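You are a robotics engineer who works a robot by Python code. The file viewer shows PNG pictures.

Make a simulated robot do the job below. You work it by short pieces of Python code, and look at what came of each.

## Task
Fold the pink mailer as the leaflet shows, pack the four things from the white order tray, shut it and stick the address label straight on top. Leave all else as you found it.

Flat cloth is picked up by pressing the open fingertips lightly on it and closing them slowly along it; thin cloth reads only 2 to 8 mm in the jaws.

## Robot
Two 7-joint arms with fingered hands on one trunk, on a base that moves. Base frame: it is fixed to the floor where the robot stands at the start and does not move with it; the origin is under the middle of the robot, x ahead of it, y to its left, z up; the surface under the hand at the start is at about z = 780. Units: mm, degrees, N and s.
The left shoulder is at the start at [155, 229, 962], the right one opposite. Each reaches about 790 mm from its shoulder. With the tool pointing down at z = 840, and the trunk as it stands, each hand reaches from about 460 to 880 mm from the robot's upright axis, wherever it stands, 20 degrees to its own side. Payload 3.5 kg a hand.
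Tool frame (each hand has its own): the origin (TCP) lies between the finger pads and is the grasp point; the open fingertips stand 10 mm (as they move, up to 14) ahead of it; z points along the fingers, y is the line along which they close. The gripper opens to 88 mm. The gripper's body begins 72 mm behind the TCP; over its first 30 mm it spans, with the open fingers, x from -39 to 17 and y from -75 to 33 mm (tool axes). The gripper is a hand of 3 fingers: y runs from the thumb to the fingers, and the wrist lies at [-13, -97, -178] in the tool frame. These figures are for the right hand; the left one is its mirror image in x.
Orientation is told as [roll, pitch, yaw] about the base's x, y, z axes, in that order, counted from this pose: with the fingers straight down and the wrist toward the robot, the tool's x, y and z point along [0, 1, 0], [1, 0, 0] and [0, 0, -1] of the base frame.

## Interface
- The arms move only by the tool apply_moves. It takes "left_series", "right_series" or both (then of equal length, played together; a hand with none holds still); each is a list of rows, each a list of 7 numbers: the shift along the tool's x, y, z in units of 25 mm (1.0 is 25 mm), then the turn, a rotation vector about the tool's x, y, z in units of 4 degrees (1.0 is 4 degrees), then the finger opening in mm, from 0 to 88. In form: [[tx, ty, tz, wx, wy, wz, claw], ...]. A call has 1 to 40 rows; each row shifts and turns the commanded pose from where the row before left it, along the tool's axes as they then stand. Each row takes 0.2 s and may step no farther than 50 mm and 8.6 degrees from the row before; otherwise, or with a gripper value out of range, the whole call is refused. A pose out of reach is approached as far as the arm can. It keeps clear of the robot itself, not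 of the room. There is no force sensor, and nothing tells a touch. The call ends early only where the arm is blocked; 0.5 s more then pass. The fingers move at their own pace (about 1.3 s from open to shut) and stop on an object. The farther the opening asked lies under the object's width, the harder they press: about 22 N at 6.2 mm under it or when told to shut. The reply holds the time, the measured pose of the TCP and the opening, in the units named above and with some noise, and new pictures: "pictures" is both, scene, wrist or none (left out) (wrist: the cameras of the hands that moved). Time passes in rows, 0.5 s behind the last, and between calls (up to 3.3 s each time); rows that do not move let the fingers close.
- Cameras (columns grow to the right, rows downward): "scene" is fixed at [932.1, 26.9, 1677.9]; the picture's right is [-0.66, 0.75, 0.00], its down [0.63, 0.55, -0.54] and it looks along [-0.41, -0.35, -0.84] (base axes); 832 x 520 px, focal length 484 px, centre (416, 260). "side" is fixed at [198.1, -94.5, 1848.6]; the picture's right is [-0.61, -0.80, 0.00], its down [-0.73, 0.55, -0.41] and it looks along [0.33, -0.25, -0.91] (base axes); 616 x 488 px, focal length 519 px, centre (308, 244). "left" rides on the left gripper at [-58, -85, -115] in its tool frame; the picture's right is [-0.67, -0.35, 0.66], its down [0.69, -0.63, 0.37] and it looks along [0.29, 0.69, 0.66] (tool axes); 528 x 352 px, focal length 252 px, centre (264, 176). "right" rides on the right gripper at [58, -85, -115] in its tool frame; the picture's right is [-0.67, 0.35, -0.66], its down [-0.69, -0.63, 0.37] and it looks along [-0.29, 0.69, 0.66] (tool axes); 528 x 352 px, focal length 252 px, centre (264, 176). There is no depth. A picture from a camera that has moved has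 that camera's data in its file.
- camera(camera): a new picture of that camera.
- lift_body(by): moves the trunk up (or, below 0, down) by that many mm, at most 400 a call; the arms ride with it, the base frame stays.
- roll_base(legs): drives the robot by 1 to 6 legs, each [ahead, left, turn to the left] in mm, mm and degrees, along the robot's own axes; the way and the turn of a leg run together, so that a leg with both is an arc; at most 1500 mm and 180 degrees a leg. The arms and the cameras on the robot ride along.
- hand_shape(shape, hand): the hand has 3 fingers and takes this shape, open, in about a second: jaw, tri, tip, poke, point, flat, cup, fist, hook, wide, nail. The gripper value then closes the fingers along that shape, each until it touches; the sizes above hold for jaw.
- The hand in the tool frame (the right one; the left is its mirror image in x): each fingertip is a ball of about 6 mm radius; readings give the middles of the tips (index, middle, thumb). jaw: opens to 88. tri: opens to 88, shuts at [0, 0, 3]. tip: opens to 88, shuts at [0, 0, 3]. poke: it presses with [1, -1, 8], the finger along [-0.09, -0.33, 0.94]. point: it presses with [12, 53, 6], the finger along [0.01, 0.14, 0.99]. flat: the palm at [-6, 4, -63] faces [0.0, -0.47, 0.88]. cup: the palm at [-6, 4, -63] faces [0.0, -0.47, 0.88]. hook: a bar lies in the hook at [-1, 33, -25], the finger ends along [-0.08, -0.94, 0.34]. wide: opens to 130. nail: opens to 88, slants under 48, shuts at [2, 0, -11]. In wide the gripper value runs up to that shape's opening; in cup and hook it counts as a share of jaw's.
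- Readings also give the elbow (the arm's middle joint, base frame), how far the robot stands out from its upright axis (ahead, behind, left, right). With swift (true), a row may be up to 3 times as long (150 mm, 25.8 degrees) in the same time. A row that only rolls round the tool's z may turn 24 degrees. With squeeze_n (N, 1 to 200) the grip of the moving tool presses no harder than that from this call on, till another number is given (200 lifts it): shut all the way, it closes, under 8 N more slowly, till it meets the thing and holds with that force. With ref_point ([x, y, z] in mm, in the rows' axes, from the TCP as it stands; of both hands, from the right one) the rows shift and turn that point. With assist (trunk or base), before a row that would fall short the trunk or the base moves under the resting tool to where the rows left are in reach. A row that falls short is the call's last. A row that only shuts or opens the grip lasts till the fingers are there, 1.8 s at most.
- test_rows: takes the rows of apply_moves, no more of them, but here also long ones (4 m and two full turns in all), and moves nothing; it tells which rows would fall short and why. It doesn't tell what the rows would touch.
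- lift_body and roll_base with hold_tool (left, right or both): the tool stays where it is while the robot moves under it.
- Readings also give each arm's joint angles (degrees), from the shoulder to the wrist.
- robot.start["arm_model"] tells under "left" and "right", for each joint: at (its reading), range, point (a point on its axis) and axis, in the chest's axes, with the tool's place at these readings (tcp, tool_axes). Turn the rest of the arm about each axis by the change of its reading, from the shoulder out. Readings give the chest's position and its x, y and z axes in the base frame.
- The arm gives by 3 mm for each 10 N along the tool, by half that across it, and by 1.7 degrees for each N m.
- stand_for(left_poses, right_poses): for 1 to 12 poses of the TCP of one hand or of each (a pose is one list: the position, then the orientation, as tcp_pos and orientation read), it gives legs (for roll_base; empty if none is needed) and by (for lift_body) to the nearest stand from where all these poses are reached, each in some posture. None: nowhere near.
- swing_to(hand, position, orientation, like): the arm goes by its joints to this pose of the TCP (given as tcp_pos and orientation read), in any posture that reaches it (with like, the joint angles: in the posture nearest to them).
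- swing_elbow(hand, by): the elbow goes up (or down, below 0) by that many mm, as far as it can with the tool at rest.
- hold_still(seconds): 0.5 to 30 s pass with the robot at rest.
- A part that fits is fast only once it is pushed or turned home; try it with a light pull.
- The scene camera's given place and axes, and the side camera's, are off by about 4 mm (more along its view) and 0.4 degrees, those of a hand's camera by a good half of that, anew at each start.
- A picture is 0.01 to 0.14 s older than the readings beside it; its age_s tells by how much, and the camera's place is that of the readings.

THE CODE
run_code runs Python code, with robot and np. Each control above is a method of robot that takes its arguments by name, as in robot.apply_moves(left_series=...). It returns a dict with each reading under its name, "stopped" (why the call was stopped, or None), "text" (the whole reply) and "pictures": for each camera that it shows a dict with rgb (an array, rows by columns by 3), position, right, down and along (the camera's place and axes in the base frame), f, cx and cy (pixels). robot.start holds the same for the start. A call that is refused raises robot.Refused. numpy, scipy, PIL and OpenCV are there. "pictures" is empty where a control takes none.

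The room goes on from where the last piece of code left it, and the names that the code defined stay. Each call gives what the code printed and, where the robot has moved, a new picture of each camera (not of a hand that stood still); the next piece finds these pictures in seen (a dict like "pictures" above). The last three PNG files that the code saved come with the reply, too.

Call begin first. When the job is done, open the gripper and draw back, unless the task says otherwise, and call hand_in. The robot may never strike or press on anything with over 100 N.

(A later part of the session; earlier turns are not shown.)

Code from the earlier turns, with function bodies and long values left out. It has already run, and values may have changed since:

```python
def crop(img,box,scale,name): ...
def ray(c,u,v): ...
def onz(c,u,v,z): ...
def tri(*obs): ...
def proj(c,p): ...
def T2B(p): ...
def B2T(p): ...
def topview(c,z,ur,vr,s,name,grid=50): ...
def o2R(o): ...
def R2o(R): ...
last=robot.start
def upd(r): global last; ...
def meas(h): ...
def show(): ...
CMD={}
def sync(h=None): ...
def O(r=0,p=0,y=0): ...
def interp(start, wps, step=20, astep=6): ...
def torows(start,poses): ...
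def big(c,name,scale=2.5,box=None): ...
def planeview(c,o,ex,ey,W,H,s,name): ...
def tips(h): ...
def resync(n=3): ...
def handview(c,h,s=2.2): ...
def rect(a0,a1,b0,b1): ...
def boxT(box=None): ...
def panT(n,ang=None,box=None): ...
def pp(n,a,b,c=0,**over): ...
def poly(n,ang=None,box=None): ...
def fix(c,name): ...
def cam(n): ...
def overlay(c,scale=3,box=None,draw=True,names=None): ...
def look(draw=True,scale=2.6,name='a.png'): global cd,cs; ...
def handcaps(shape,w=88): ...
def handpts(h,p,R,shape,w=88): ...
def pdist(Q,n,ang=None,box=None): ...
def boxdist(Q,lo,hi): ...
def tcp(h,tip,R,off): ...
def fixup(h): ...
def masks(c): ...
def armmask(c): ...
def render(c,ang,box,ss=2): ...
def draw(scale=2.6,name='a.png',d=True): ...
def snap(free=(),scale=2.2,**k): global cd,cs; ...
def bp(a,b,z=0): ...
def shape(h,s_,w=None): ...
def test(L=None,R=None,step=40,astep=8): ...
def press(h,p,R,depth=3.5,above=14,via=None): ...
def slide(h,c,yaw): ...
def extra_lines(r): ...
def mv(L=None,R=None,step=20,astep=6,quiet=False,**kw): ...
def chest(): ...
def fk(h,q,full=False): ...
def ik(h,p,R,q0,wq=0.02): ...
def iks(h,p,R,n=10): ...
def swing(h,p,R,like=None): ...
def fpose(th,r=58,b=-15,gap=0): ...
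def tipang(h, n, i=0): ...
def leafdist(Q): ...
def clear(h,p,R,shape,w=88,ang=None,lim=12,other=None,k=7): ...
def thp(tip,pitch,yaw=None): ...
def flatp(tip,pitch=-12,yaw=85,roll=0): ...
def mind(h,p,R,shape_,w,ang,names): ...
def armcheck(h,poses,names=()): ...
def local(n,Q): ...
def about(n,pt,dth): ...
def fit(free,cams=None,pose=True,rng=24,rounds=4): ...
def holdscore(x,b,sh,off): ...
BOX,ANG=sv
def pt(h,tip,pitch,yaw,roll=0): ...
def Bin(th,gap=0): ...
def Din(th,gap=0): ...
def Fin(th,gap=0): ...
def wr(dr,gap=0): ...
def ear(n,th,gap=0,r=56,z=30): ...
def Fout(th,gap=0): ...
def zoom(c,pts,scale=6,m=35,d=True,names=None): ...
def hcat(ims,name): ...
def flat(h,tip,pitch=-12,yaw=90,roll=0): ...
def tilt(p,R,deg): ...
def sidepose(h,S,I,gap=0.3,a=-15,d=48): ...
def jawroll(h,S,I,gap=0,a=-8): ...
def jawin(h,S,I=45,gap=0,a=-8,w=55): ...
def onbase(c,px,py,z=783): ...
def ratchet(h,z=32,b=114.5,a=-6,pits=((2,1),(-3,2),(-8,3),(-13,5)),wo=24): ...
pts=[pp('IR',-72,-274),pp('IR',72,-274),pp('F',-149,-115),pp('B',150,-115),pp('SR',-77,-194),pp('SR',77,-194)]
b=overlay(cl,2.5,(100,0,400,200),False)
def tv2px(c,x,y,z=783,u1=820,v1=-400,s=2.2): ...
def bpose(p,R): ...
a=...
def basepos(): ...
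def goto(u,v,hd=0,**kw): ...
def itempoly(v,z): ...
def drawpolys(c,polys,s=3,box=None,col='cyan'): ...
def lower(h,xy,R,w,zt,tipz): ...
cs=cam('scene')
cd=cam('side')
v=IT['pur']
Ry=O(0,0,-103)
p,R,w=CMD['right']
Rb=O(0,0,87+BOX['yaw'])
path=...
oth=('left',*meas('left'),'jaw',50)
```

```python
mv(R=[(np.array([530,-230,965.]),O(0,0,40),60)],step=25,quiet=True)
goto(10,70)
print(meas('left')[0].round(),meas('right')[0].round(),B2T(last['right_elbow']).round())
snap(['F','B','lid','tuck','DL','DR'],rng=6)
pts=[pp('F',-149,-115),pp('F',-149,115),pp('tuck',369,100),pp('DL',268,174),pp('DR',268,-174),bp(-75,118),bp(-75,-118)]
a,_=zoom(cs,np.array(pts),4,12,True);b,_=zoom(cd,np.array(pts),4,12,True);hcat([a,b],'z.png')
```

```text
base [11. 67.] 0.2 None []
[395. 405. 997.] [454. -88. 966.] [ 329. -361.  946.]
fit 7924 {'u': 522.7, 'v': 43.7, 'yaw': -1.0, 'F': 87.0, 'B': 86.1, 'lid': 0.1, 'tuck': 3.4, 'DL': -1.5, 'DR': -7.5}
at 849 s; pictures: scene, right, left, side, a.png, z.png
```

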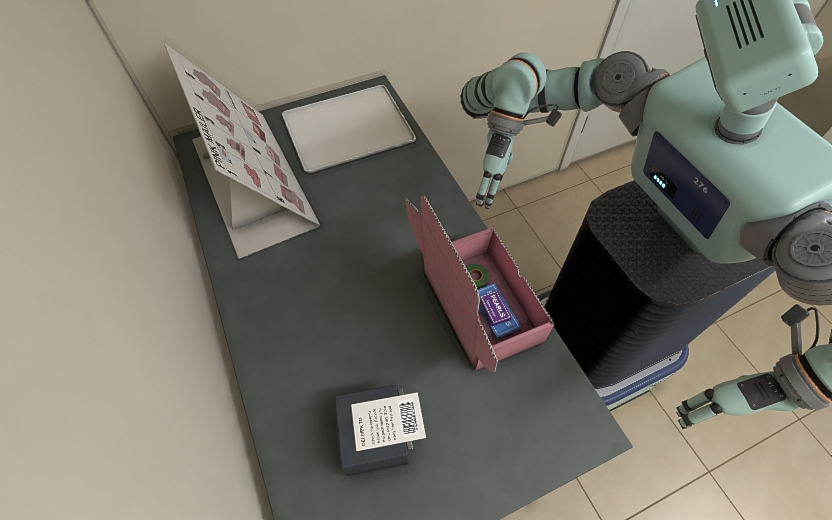

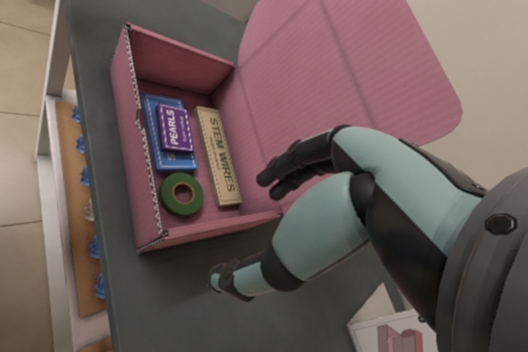

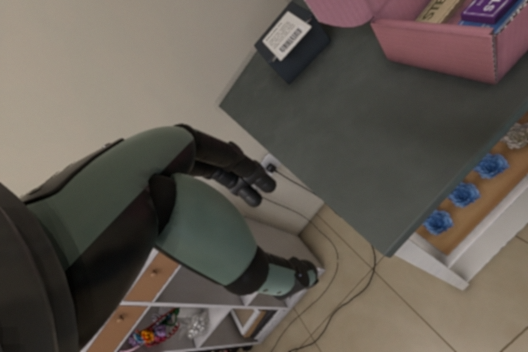

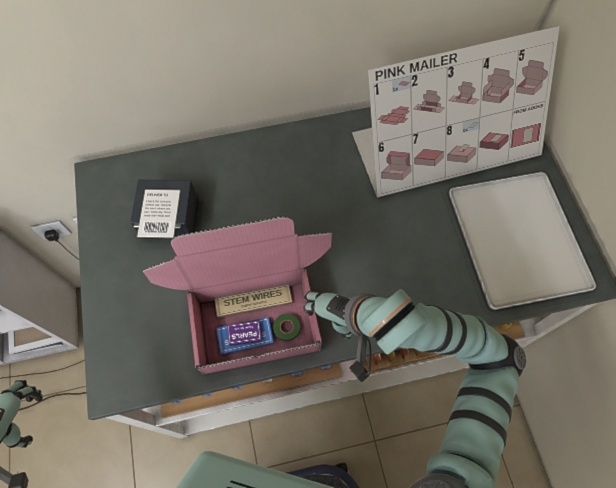

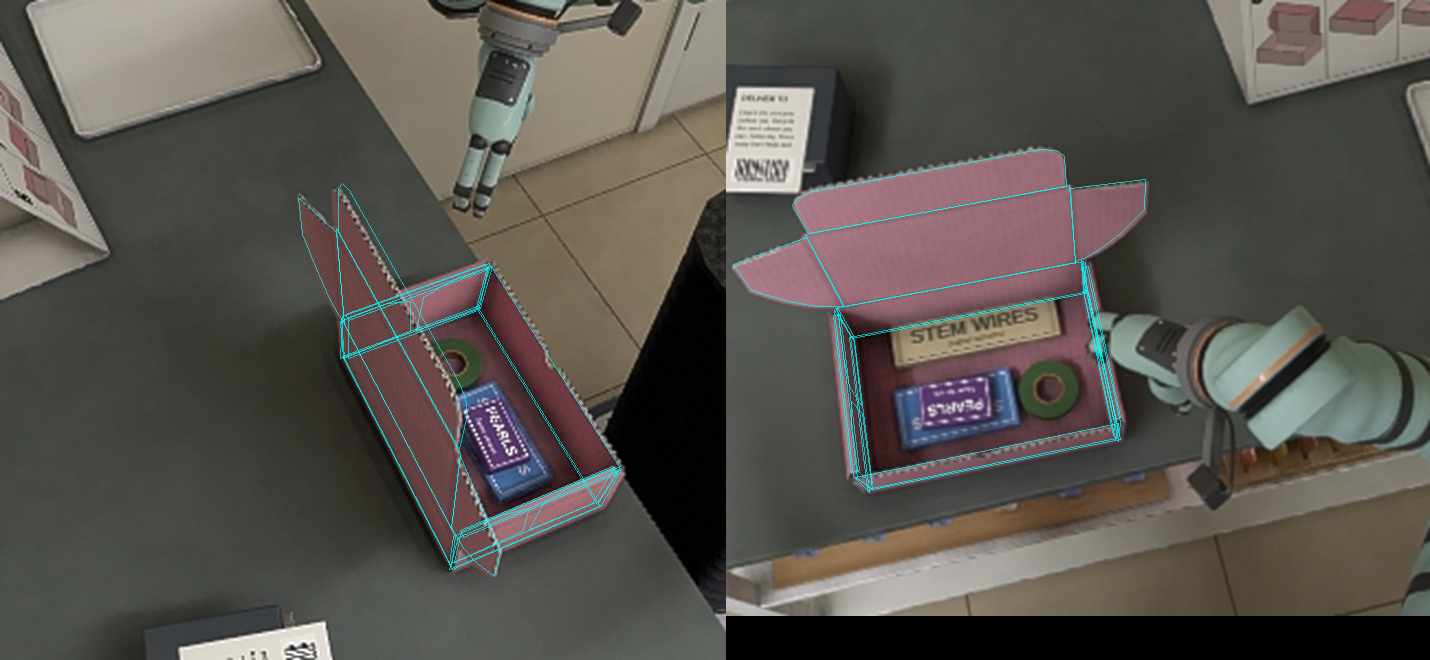

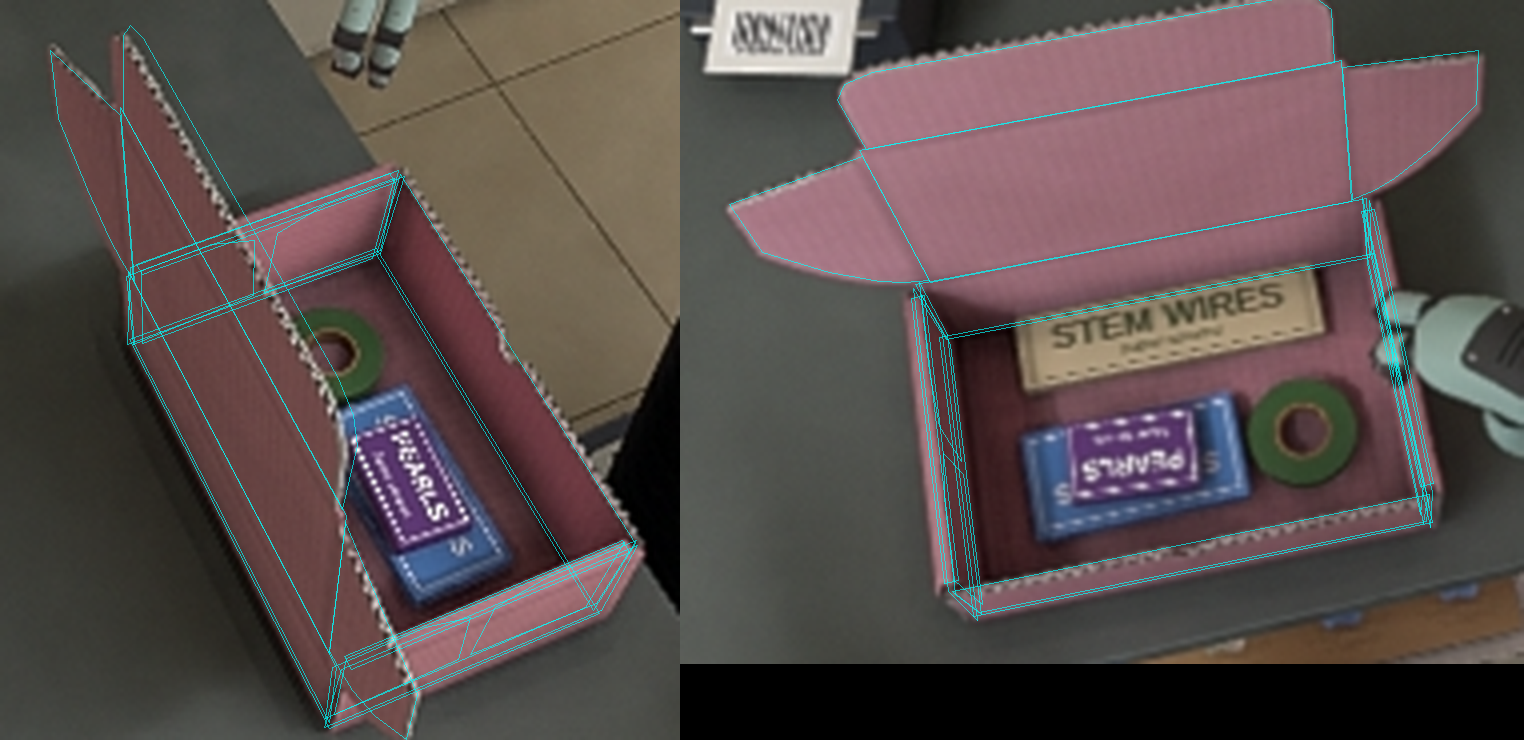

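```python
def tuckpose(ph,b=-15,r=55,c=-1.5,lid=None,yaw=0):
    ang={'tuck':ph}
    if lid is not None: ang['lid']=lid
    R_=O(0,np.interp(ph,[3,100],[-10,-82]),BOX['yaw']+yaw)
    return pp('tuck',298+r,b,c,**ang)-3*R_[:,2],R_,None,ang
def holdpose(h,a=-25,z=56):
    s_=1 if h=='left' else -1
    return bp(a,s_*113.5,z),O(0,-4,-s_*88+BOX['yaw'])
hl=holdpose('left')
print(clear('left',*hl,'jaw',34,lim=14))
Lp=[(hl[0]+[-30,60,110],O(0,0,-60),34),(hl[0]+[0,0,55],hl[1],34),hl]
test(L=Lp);armcheck('left',[q[:2] for q in Lp],names=['DL'])
oth=('left',*hl,'jaw',10)
tp=[tuckpose(ph) for ph in (3,15,30,45,60,75,90,100)]
for q in tp: print(q[3],q[0].round(),clear('right',q[0],q[1],'jaw',3,ang=q[3],lim=14,other=oth))
pre=[(np.array([500,-60,1060.]),O(0,-15,15),34),(tp[0][0]-55*tp[0][1][:,2],tp[0][1],34)]
for q in pre: print(clear('right',q[0],q[1],'jaw',34,lim=14,other=oth))
test(R=pre+[q[:2] for q in tp]);armcheck('right',[q[:2] for q in pre]+tp,names=['F','SR','DR'])
```

```text
SL/thb2:10.0 SL/thb1:12.1 IL/idx1:12.5 FeL/thb2:13.0 IL/idx2:13.3 IL/mid2:13.9 PL/idx1:14.0
13 rows: ['every row is in reach']
left keep worst (71, 'DL', 2) elbow z [1101, 1028, 997]
left mid worst (71, 'DL', 2) elbow z [1088, 1003, 965]
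{'tuck': 3} [ 613.   27. 1062.] tuck/idx1:-2.0 tuck/idx2:-1.5 tuck/thb2:-0.2 tuck/mid2:0.1 tuck/mid1:0.9 tuck/thb1:5.6 tuck/idx0:10.4
{'tuck': 15} [ 601.   27. 1061.] tuck/idx1:-1.2 tuck/idx2:-0.7 tuck/thb2:-0.2 tuck/mid2:0.1 tuck/mid1:1.7 tuck/thb1:4.9 tuck/idx0:10.6
{'tuck': 30} [ 587.   28. 1056.] tuck/idx1:-0.3 tuck/thb2:-0.2 tuck/idx2:0.1 tuck/mid2:0.2 tuck/mid1:2.7 tuck/thb1:4.0 tuck/idx0:11.0
{'tuck': 45} [ 574.   28. 1048.] tuck/thb2:-0.3 tuck/idx2:0.2 tuck/mid2:0.2 tuck/idx1:0.6 tuck/thb1:3.0 tuck/mid1:3.6 tuck/idx0:11.5
{'tuck': 60} [ 564.   28. 1036.] tuck/thb2:-0.4 tuck/idx2:0.2 tuck/mid2:0.2 tuck/idx1:1.5 tuck/thb1:2.0 tuck/mid1:4.4 tuck/idx0:12.2
{'tuck': 75} [ 558.   28. 1023.] tuck/thb2:-0.6 tuck/mid2:0.1 tuck/idx2:0.2 tuck/thb1:0.9 tuck/idx1:2.3 tuck/mid1:5.2 tuck/idx0:12.9
{'tuck': 90} [ 555.   28. 1008.] tuck/thb2:-0.8 tuck/thb1:-0.2 tuck/mid2:0.0 tuck/idx2:0.1 tuck/idx1:3.0 tuck/mid1:5.9 tuck/idx0:13.7
{'tuck': 100} [555.  28. 998.] tuck/thb1:-0.9 tuck/thb2:-0.9 tuck/mid2:-0.0 tuck/idx2:0.1 tuck/idx1:3.5 tuck/mid1:6.4


23 rows: ['every row is in reach']
right keep worst (55, 'F', 9) elbow z [1028, 1099, 1057, 1042, 1024, 1010, 1002, 996, 988, 981]
right mid worst (48, 'table', 7) elbow z [1084, 1162, 1137, 1129, 1086, 1005, 891, 827, 786, 771]
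at 849 s; pictures: scene, side
```

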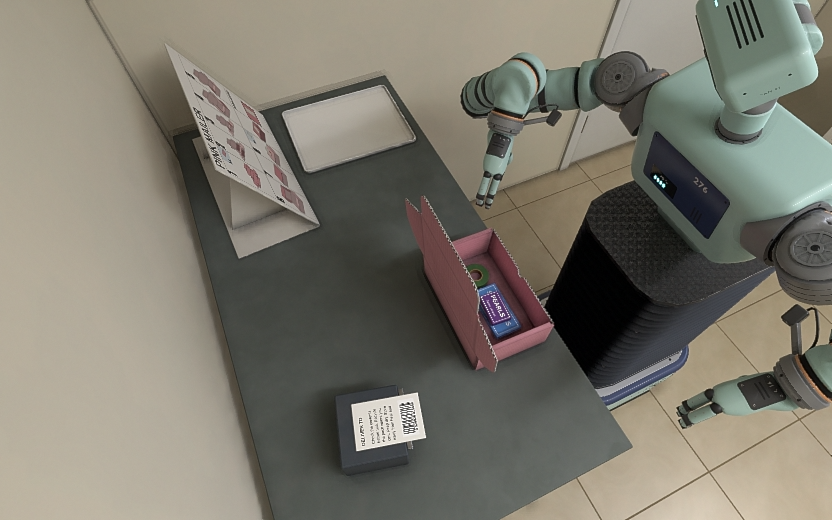

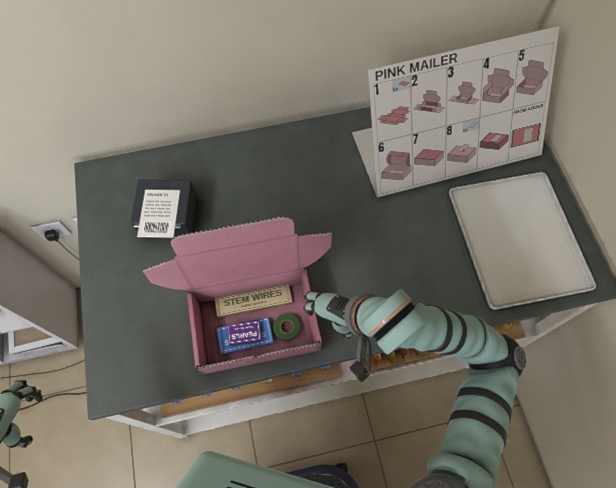

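```python
def tuckpose(ph,b=-15,r=55,c=-1.5,lid=None,yaw=0):
    ang={'tuck':ph}
    if lid is not None: ang['lid']=lid
    R_=O(0,np.interp(ph,[3,100],[-3,-84]),BOX['yaw']+yaw)
    return pp('tuck',298+r,b,c,**ang)-3*R_[:,2],R_,None,ang
mv(L=Lp[:2],step=25,astep=8,quiet=True);fixup('left')
mv(L=[hl],step=10,quiet=True)
mv(L=[(None,None,0)],squeeze_n=25)
p,R,w=CMD['left'];mv(L=[(p+[0,0,-2.5],R)],step=3)
print(local('base',tips('left')).round(1))
snap(['lid','tuck'],rng=5)
t0=tuckpose(ANG['tuck'],c=-3)
pre=[(np.array([490,-70,1070.]),O(0,-15,15),36),(np.array([540,0,1125.]),O(0,-8,0),36),(t0[0]-50*t0[1][:,2],t0[1],36)]
for q in pre: print(clear('right',q[0],q[1],'jaw',36,lim=20))
mv(R=pre,step=25,quiet=True);fixup('right')
mv(R=[(t0[0],t0[1],36)],step=10)
print(local('tuck',tips('right')).round(1))
look(True,2.2)
```

```text
left at [498.5 158.4 837.7] [  0.3  -3.9 -88.9] err [-1.1  0.8 -1.3] w 2.3 q [65, 56, -44, 108, 117, -77, -11]
left at [499.2 159.8 836.6] [  0.4  -4.  -88.8] err [-0.4  2.2  0.1] w 1.8 q [65, 56, -44, 108, 117, -77, -11]
[[-30.6 111.3  50.5]
 [-18.8 110.9  51.1]
 [-25.3 128.2  51.4]]
fit 7860 {'u': 522.7, 'v': 43.7, 'yaw': -1.0, 'lid': 0.1, 'tuck': 2.9}



right at [ 613.2   28.1 1061.7] [ 0.2 -2.8 -0.9] err [-1.4  1.  -0.3] w 35.9 q [102, 36, -41, 91, 102, -136, 112]
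[[354.4  -9.  -26.1]
 [354.6 -23.1 -26.4]
 [350.5 -13.7  21.9]]
at 861 s; pictures: scene, right, left, side, a.png
```

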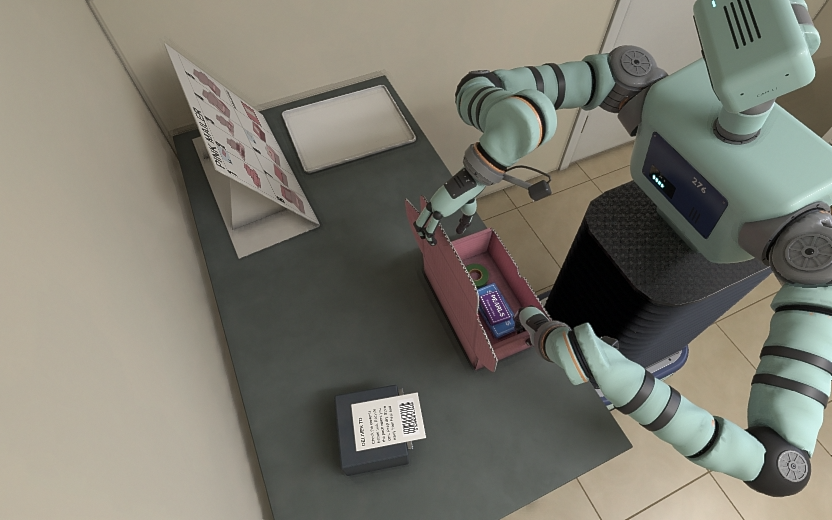

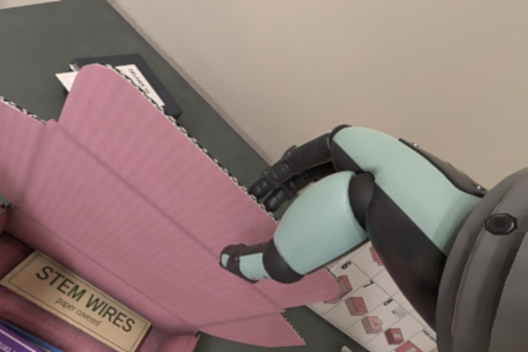

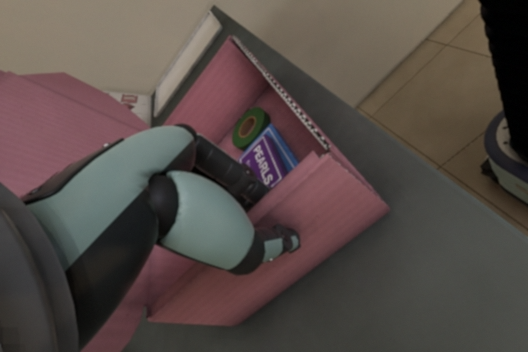

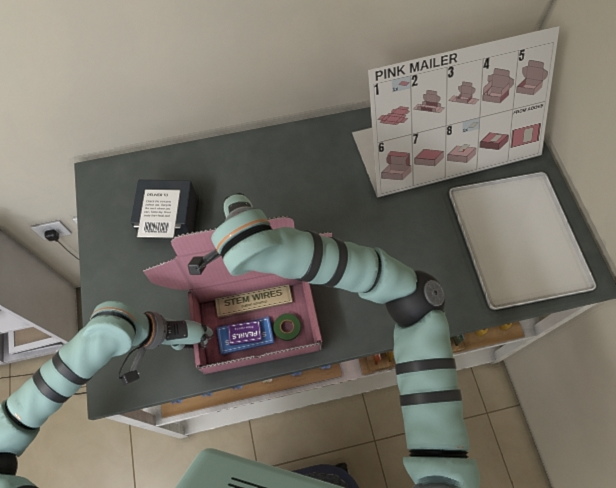

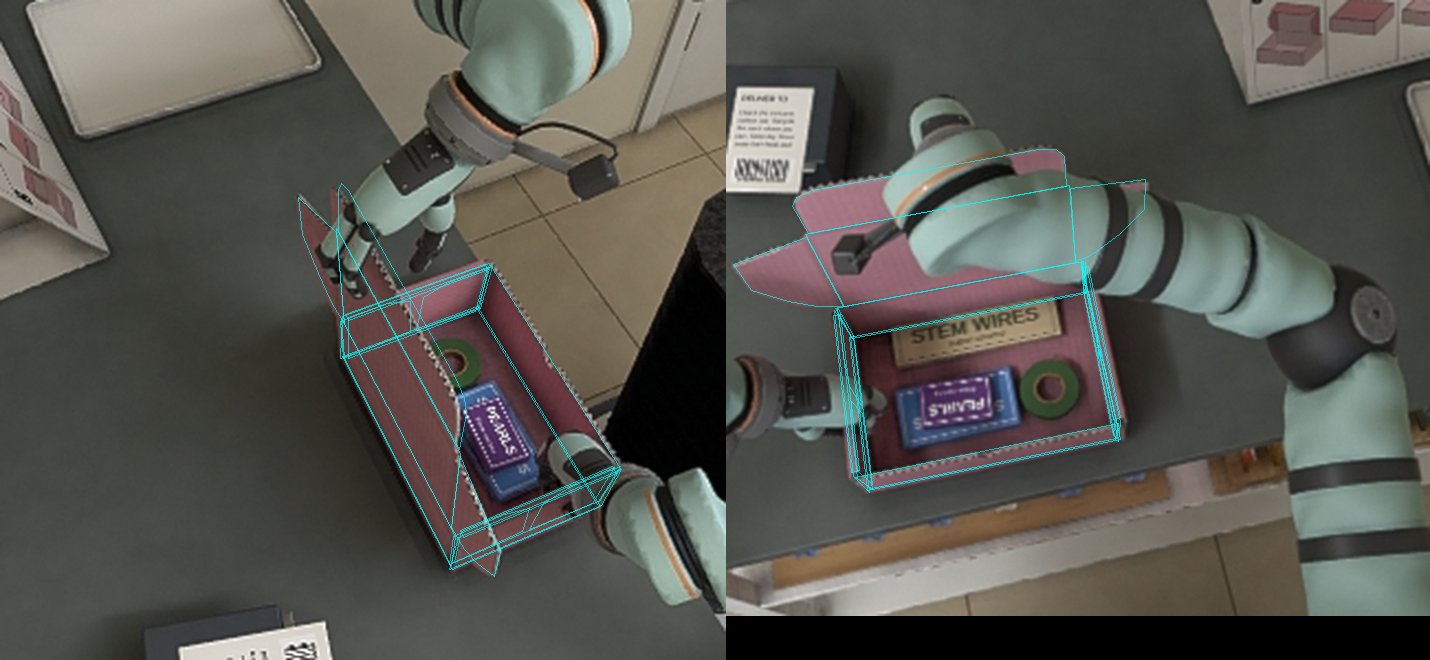

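```python
mv(R=[(None,None,0)],squeeze_n=15)
print(local('tuck',tips('right')).round(1))
tp=[tuckpose(ph,c=-3) for ph in (8,15,22,30,38,45)]
mv(R=[q[:2] for q in tp],step=5,astep=3.5)
ANG['tuck']=45
snap(['lid','tuck'],rng=12,pose=False)
print(local('tuck',tips('right')).round(1),B2T(last['right_elbow']).round())
```

```text
right at [ 613.3   28.3 1061.9] [ 0.2 -2.8 -0.9] err [-1.3  1.2 -0.1] w 0.0 q [102, 36, -41, 91, 102, -136, 112]
[[352.   -7.2  -4.7]
 [353.1 -23.1  -7.2]
 [352.  -12.8   6.4]]
right at [ 571.1   30.3 1055.1] [  0.7 -37.9  -1.2] err [-4.3  2.6  6.4] w 0.0 q [91, 40, -49, 124, 68, -138, 126]
fit 5145 {'lid': 8.8, 'tuck': 17.4}
[[349.7  -7.7  -8.7]
 [351.5 -21.1 -10.2]
 [350.1 -12.8   1.4]] [ 415. -250. 1038.]
at 866 s; pictures: scene, right, side, a.png
```

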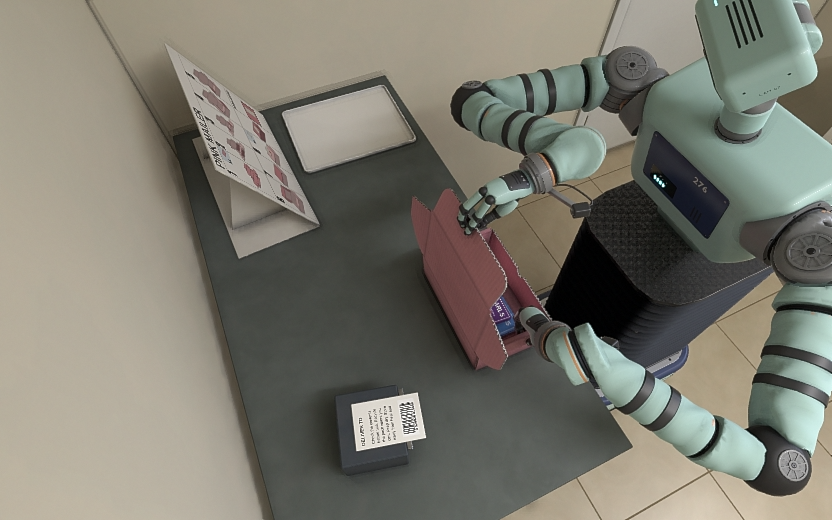

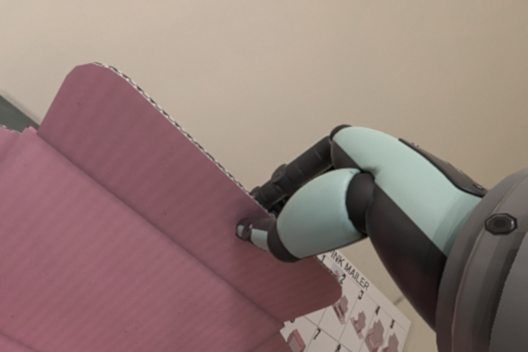

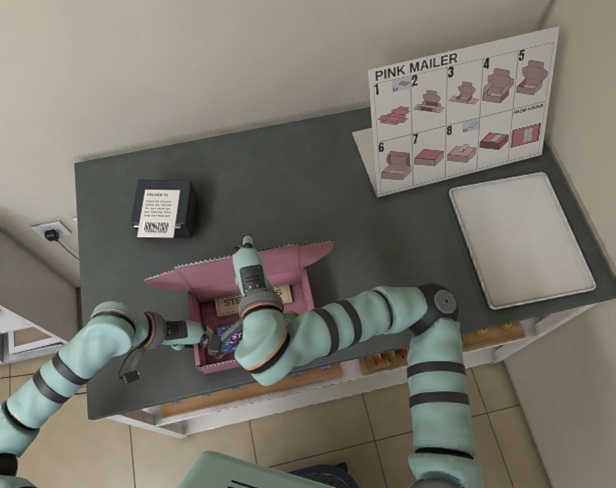

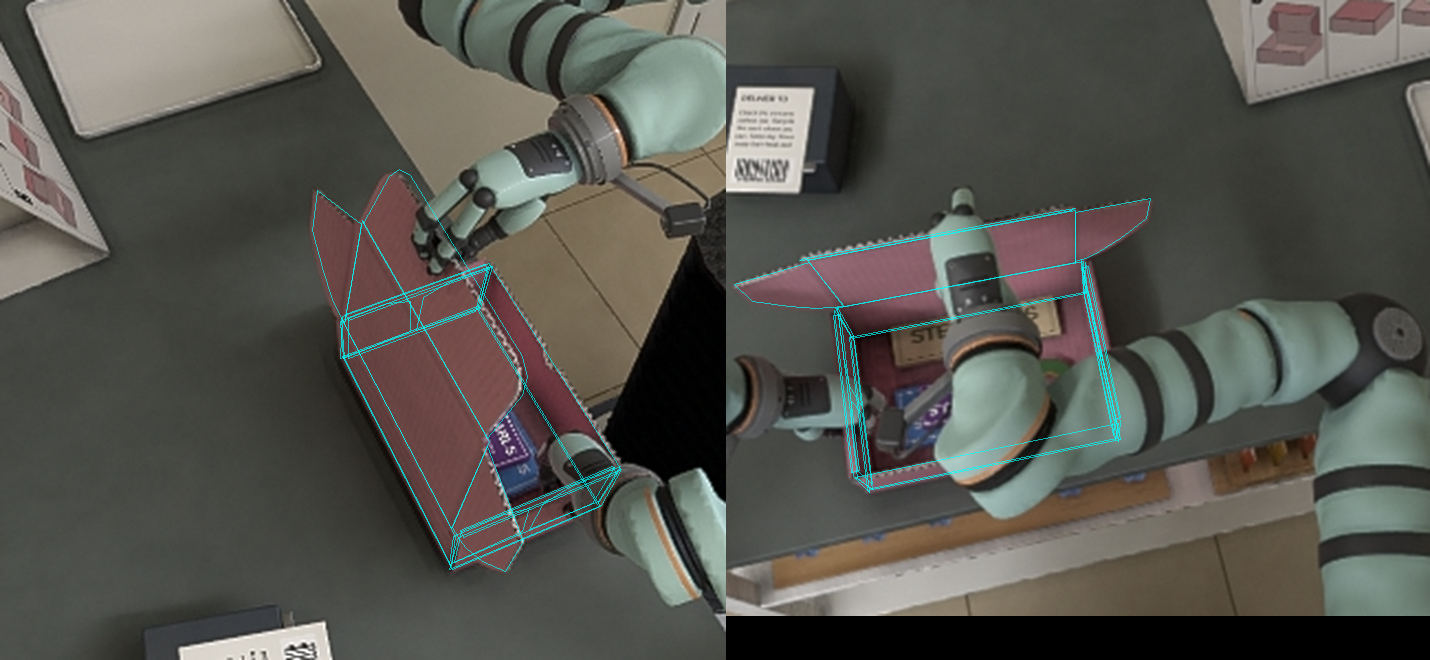

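```python
for ph in (52,60,70):
    q=tuckpose(ph,c=-3);mv(R=[q[:2]],step=4,astep=3,quiet=True)
    print(ph,(meas('right')[0]-CMD['right'][0]).round(1),last['right_width'])
    if np.linalg.norm(meas('right')[0]-CMD['right'][0])>12: break
ANG['tuck']=ph-8;ANG['lid']=4
snap(['lid','tuck'],rng=16,pose=False)
print(local('tuck',tips('right')).round(1),B2T(last['right_elbow']).round())
```

```text
52 [-0.3  1.9  8.6] 0.0
60 [-2.8  1.9  7.7] 0.0
70 [-2.3  1.4  6. ] 0.0
fit 5971 {'lid': 11.8, 'tuck': 49.7}
[[ 3.489e+02 -8.500e+00  1.200e+00]
 [ 3.515e+02 -2.130e+01 -1.000e-01]
 [ 3.509e+02 -1.230e+01  1.080e+01]] [ 408. -256.  999.]
at 871 s; pictures: scene, right, side, a.png
```

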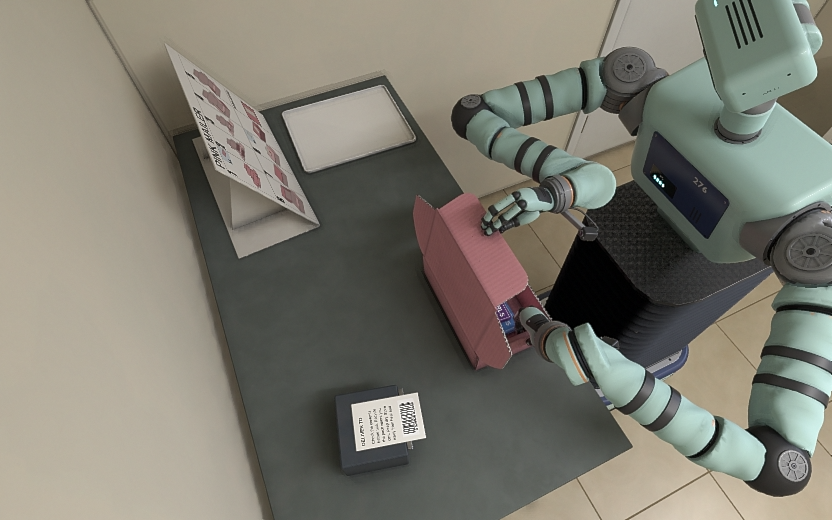

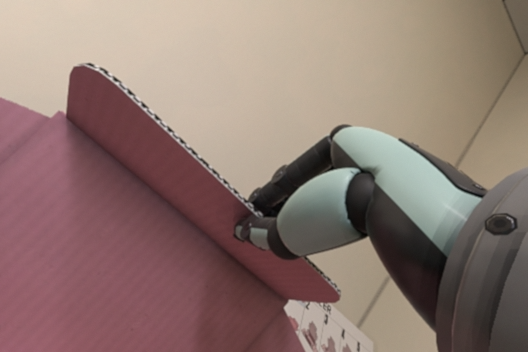

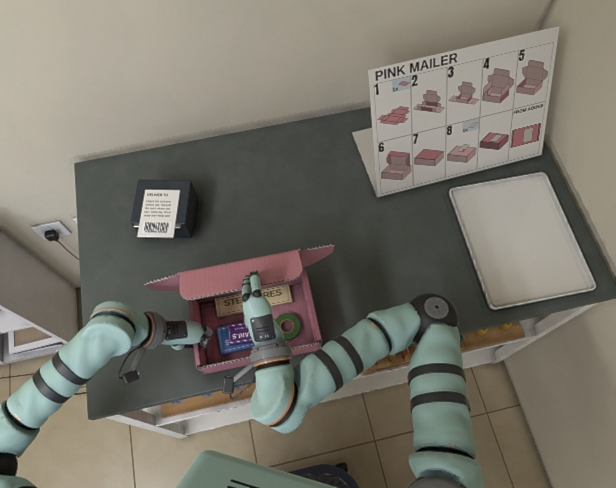

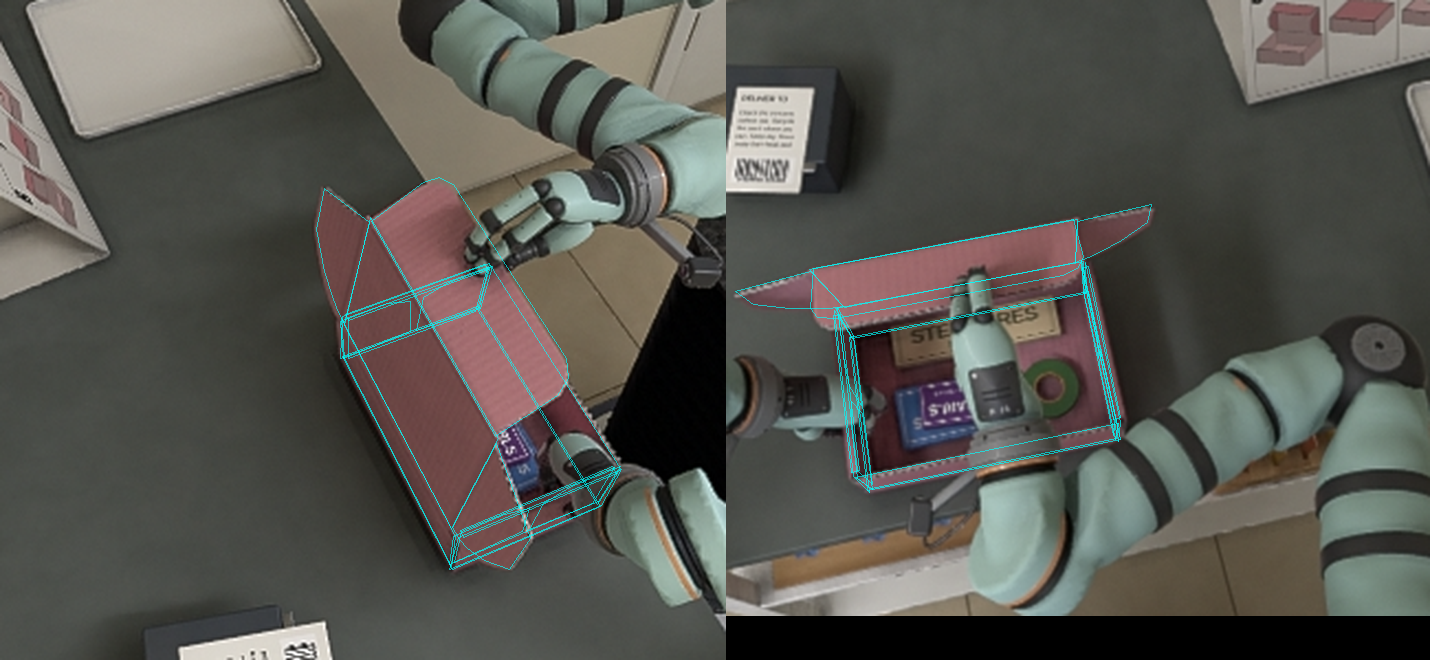

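```python
for ph in (80,90,100):
    q=tuckpose(ph,c=-3,lid=0);mv(R=[q[:2]],step=5,astep=4,quiet=True)
    print(ph,(meas('right')[0]-CMD['right'][0]).round(1),last['right_width'],B2T(last['right_elbow']).round())
    if np.linalg.norm(meas('right')[0]-CMD['right'][0])>12: break
ANG['tuck']=ph-8;ANG['lid']=4
snap(['lid','tuck'],rng=16,pose=False)
print(local('tuck',tips('right')).round(1))
```

```text
80 [-3.5  2.3  4.5] 0.0 [ 411. -262. 1022.]
90 [-2.5  1.7  3.9] 0.0 [ 405. -258. 1005.]
100 [-1.6  0.9  4.8] 0.0 [ 403. -261.  987.]
fit 6197 {'lid': 1.3, 'tuck': 90.2}
[[350.   -8.6  -3.4]
 [350.8 -22.4  -4.1]
 [352.3 -13.9   6.2]]
at 874 s; pictures: scene, right, side, a.png
```

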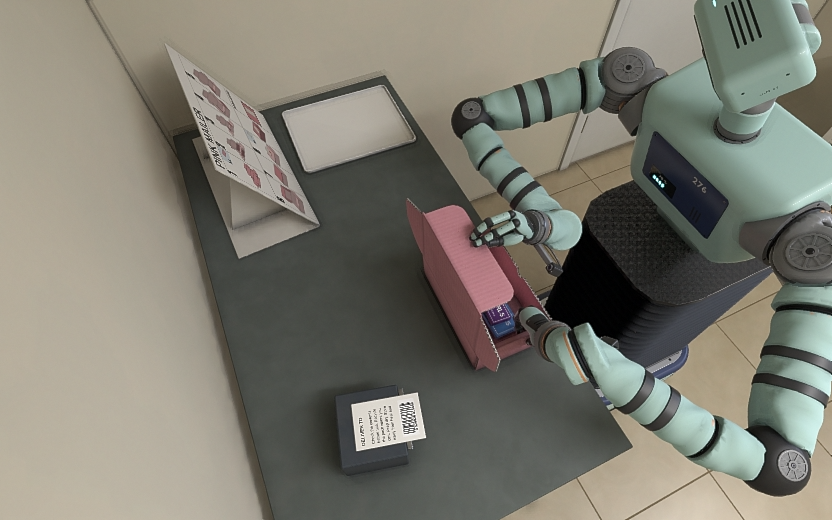

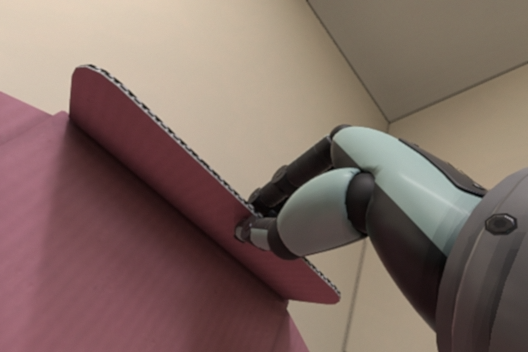

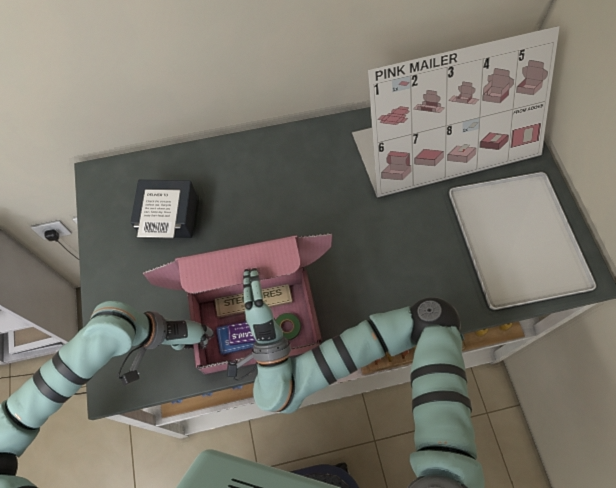

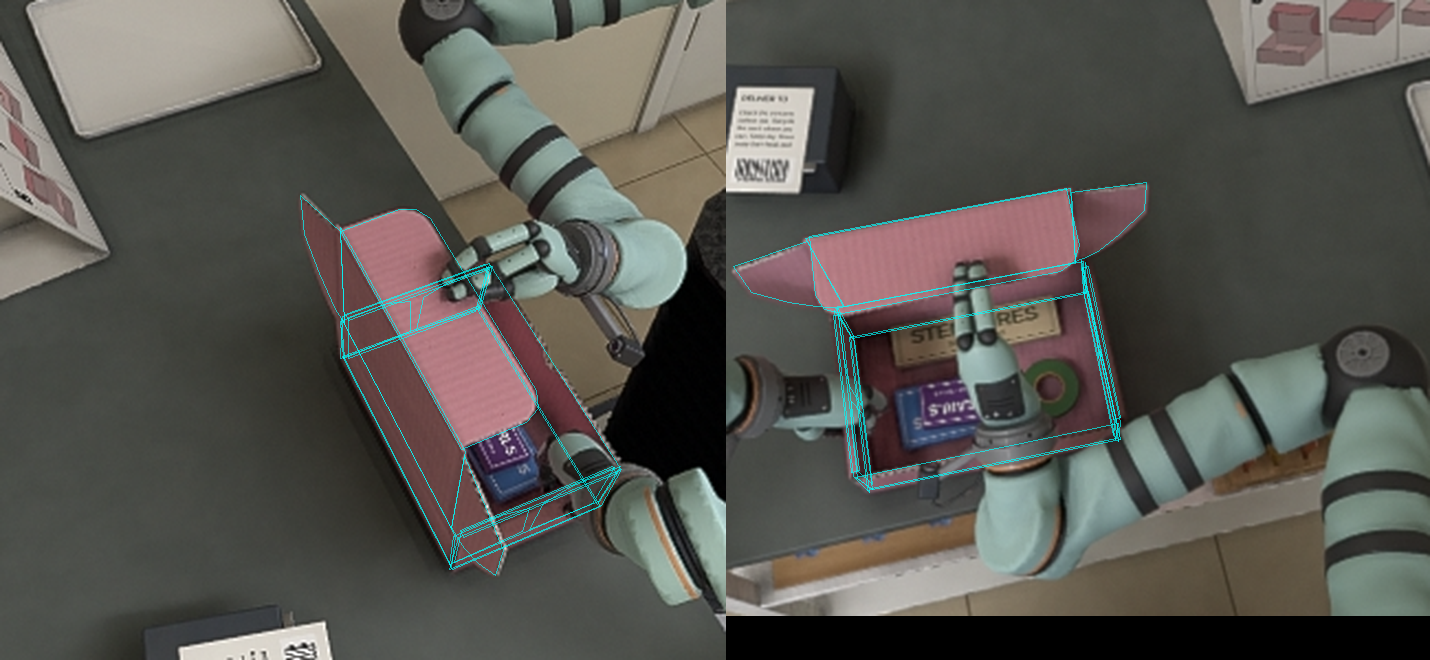

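```python
q=tuckpose(110,c=-3,lid=0)
print(clear('right',q[0],q[1],'jaw',3,ang=q[3],lim=25,other=('left',*meas('left'),'jaw',5),k=14))
mv(R=[q[:2]],step=5)
upd(robot.hold_still(seconds=0.5))
mv(R=[tuckpose(ph,c=-3,lid=0)[:2] for ph in (100,90,80)],step=6,astep=4,quiet=True)
mv(R=[(None,None,40)],quiet=True)
p,R,w=CMD['right']
mv(R=[(p-45*R[:,2],R)],step=12,quiet=True)
mv(R=[(np.array([490,-150,1060.]),O(0,-45,30))],step=22,quiet=True)
ANG['tuck']=70;ANG['lid']=1
snap(['lid','tuck','DL','DR'],rng=12)
```

```text
tuck/thb1:-4.0 tuck/thb2:-3.7 tuck/mid2:1.1 tuck/idx2:1.3 tuck/idx1:6.4 tuck/mid1:9.1 tuck/idx0:17.6 tuck/thb0:19.5 tuck/mid0:23.0 hand:idx0/cam:48.0
right at [553.   29.7 993.4] [  3.3 -84.1  -4.3] err [-3.3  1.6  2.9] w 0.0 q [83, 39, -86, 122, -1, -137, 143]
NOTE ['right hand out of reach, approached as far as the arm can: row 2 (row 2: joint 4 at its end (1 is at the shoulder); short by 8.0 mm and 2.0 degrees)']
Traceback (most recent call last):
  File "code151", line 9, in <module>
    mv(R=[(np.array([490,-150,1060.]),O(0,-45,30))],step=22,quiet=True)
    ~~^^^^^^^^^^^^^^^^^^^^^^^^^^^^^^^^^^^^^^^^^^^^^^^^^^^^^^^^^^^^^^^^^
  File "code24", line 25, in mv
    if not ok: raise RuntimeError('move cut short')
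               ^^^^^^^^^^^^^^^^^^^^^^^^^^^^^^^^^^^^
RuntimeError: move cut short
at 881 s; pictures: scene, right, side
```

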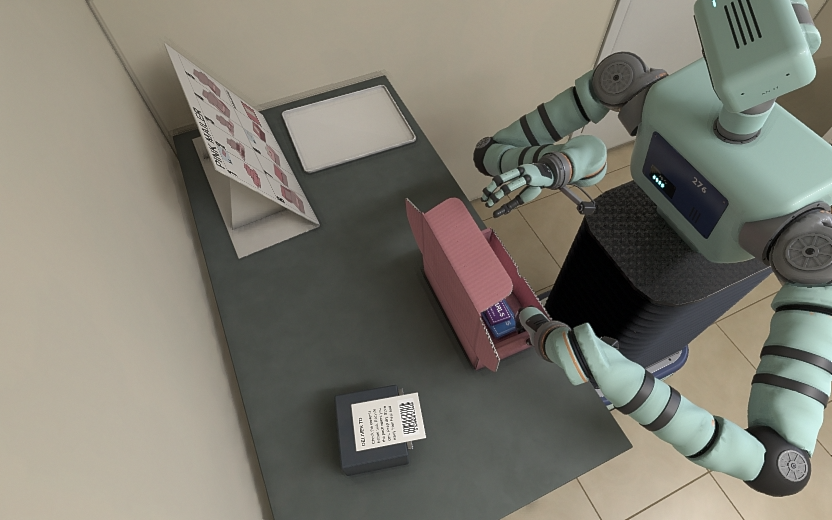

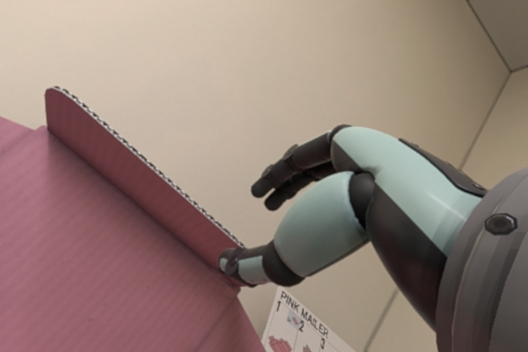

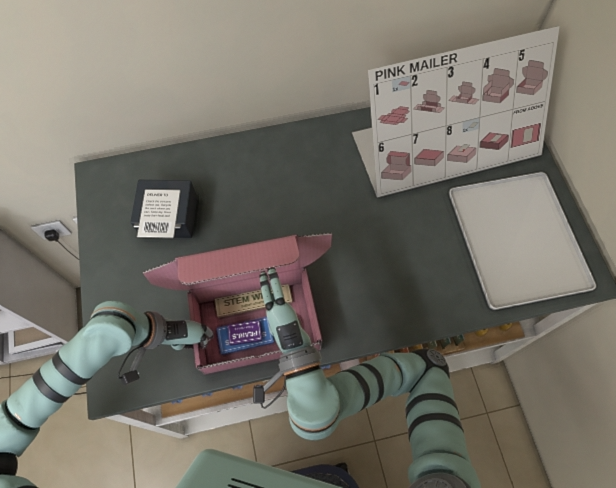

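```python
ANG['tuck']=70;ANG['lid']=1
snap(['lid','tuck','DL','DR'],rng=12)
print(meas('right')[0].round(),R2o(meas('right')[1]).round(),B2T(last['right_elbow']).round(),np.round(last['right_joint angles']))
def dust(n,ph,gap=0,r=52,a=232,pitch=-35,yaws=(108,92,88)):
    h='right' if n=='DR' else 'left';s_=-1 if h=='right' else 1
    tip=pp(n,a,s_*(108+r),-9-gap,**{n:ph})
    yaw=np.interp(ph,[0,60,125],yaws)
    return pt(h,tip,pitch,-s_*yaw)+(None,{n:ph})
oth=('left',*meas('left'),'jaw',5)
ds=[dust('DR',-7,gap=18)]+[dust('DR',ph) for ph in (-7,10,30,50,70,90,110,125)]
for q in ds: print(q[3],q[0].round(),clear('right',q[0],q[1],'point',88,ang=q[3],lim=10,other=oth))
pre=[(np.array([540,-120,1060.]),O(0,-45,40)),(np.array([600,-260,1000.]),O(0,-35,85)),(ds[0][0]+[0,-50,10],ds[0][1])]
for q in pre: print(clear('right',q[0],q[1],'jaw',40,lim=25))
test(R=pre+[q[:2] for q in ds]);armcheck('right',pre+ds)
```

```text
fit 6117 {'u': 523.1, 'v': 43.7, 'yaw': -0.7, 'lid': 1.0, 'tuck': 60.0, 'DL': 1.0, 'DR': -6.5}
[ 510.   -0. 1044.] [ -1. -63.   6.] [ 341. -251.  865.] [  57.   29.  -41.  144.    6. -113.   85.]
{'DR': -7} [ 662. -153.  904.] 
{'DR': -7} [ 644. -155.  905.] DR/idx2:0.0 DR/idx1:0.9 DR/idx0:8.4
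{'DR': 10} [ 627. -158.  906.] DR/idx2:0.0 DR/idx1:2.9
{'DR': 30} [ 605. -156.  907.] DR/idx2:-0.0 DR/idx1:4.7
{'DR': 50} [ 586. -148.  908.] DR/idx2:-0.0 DR/idx1:6.3
{'DR': 70} [ 572. -134.  908.] DR/idx2:-0.0 DR/idx1:7.5
{'DR': 90} [ 566. -117.  908.] DR/idx2:0.0 DR/idx1:8.0
{'DR': 110} [566. -99. 908.] DR/idx2:0.0 DR/idx1:7.6
{'DR': 125} [569. -86. 908.] DR/idx2:0.0 DR/idx1:6.8



25 rows: ['right hand would fall short: row 1, 2, 3, 4, 5, 6, 7, 8, 9, 10, 11 (row 1: joint 4 at its end (1 is at the shoulder); short by 24.0 mm and 7.0 degrees; another posture of the arm reaches the last pose; with assist the robot looks for a place from which the rows are in reach)']
right keep worst (85, 'table', 0) elbow z [859, 973, -1038, -1031, -1030, 1042, -1037, -1033, -1030, -1029, -1028, -1028]
right mid worst (106, 'leaf', 11) elbow z [923, 977, -1038, -1031, -1030, 1045, -1040, -1036, -1033, -1031, -1032, -1032]
at 881 s; pictures: scene, side, a.png
```

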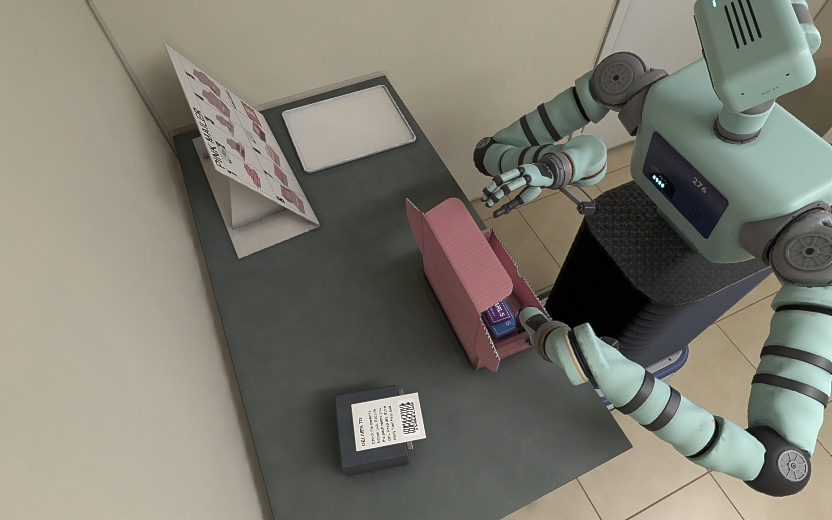

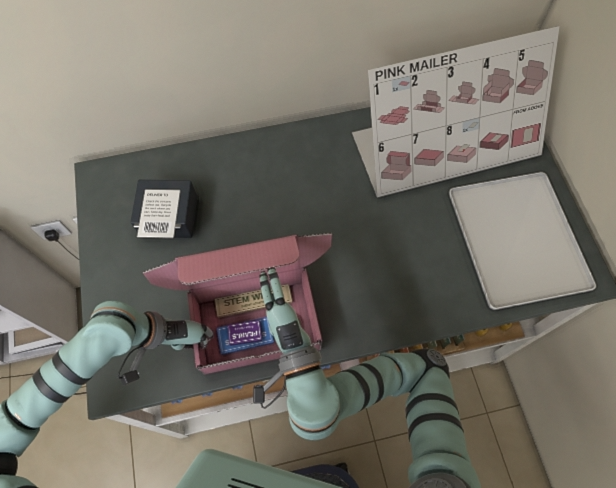

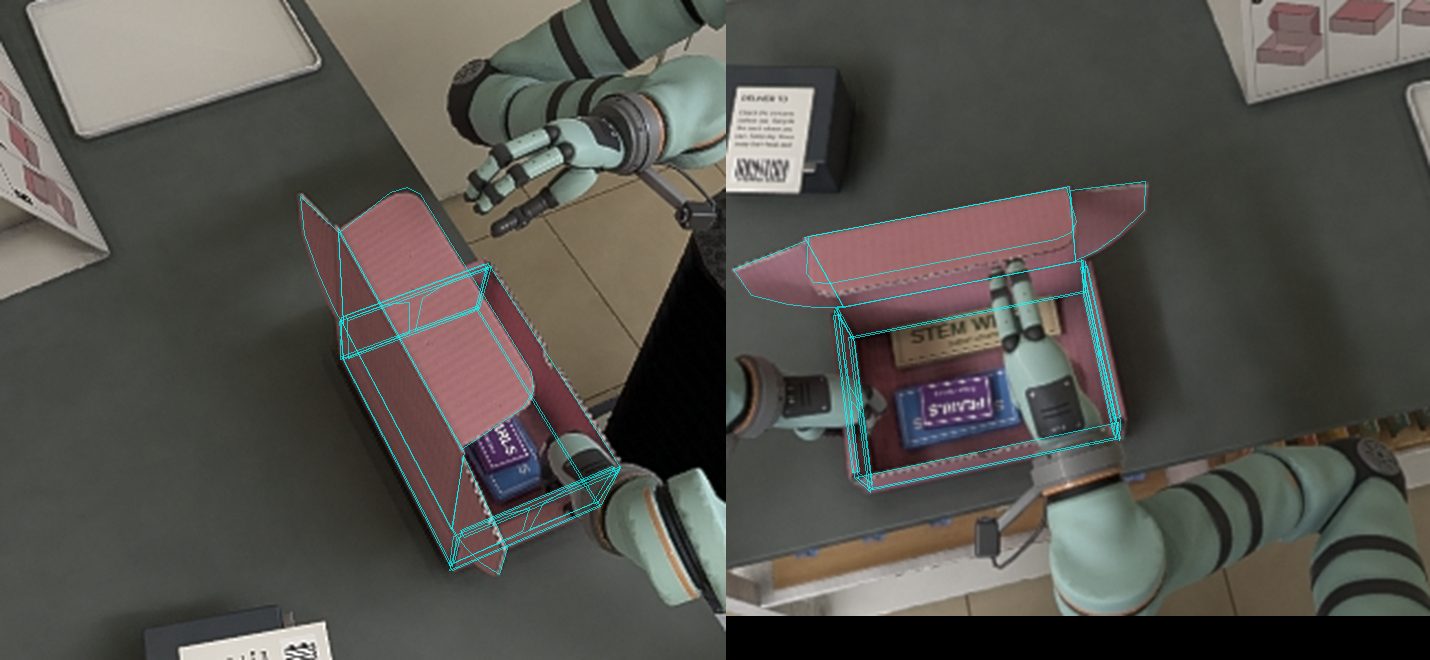

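```python
ANG['tuck']=69
pre=[(np.array([505,0,1075.]),O(0,-38,15)),(np.array([510,-80,1090.]),O(0,-25,50)),(np.array([540,-240,1020.]),O(0,-25,75))]
for q in pre: print(clear('right',q[0],q[1],'jaw',40,lim=25))
armcheck('right',pre)
if test(R=pre):
    mv(R=pre,step=25,astep=8)
    shape('right','point')
    goto(75,50,hold_tool='left')
    print(meas('left')[0].round(1),last['left_width'],meas('right')[0].round(1))
    snap(['lid','DL','DR'],rng=5)
    ds=[dust('DR',-7,gap=18)]+[dust('DR',ph) for ph in (-7,10,30,50,70,90,110,125)]
    pre=[(ds[0][0]+[-10,-60,30],ds[0][1])]
    test(R=pre+[q[:2] for q in ds]);armcheck('right',pre+ds)
```

```text
right keep worst (51, 'table', 0) elbow z [875, 928, 921]
right mid worst (73, 'table', 0) elbow z [870, 969, 962]
14 rows: ["right hand would fall short: row 2, 3, 4, 5, 6, 7, 8, 9, 10, 11, 12, 13, 14 (row 2: the arm would meet the robot's body; short by 7.0 mm and 6.0 degrees; another posture of the arm reaches the last pose; with assist the robot looks for a place from which the rows are in reach)"]
at 881 s; pictures: scene, side
```

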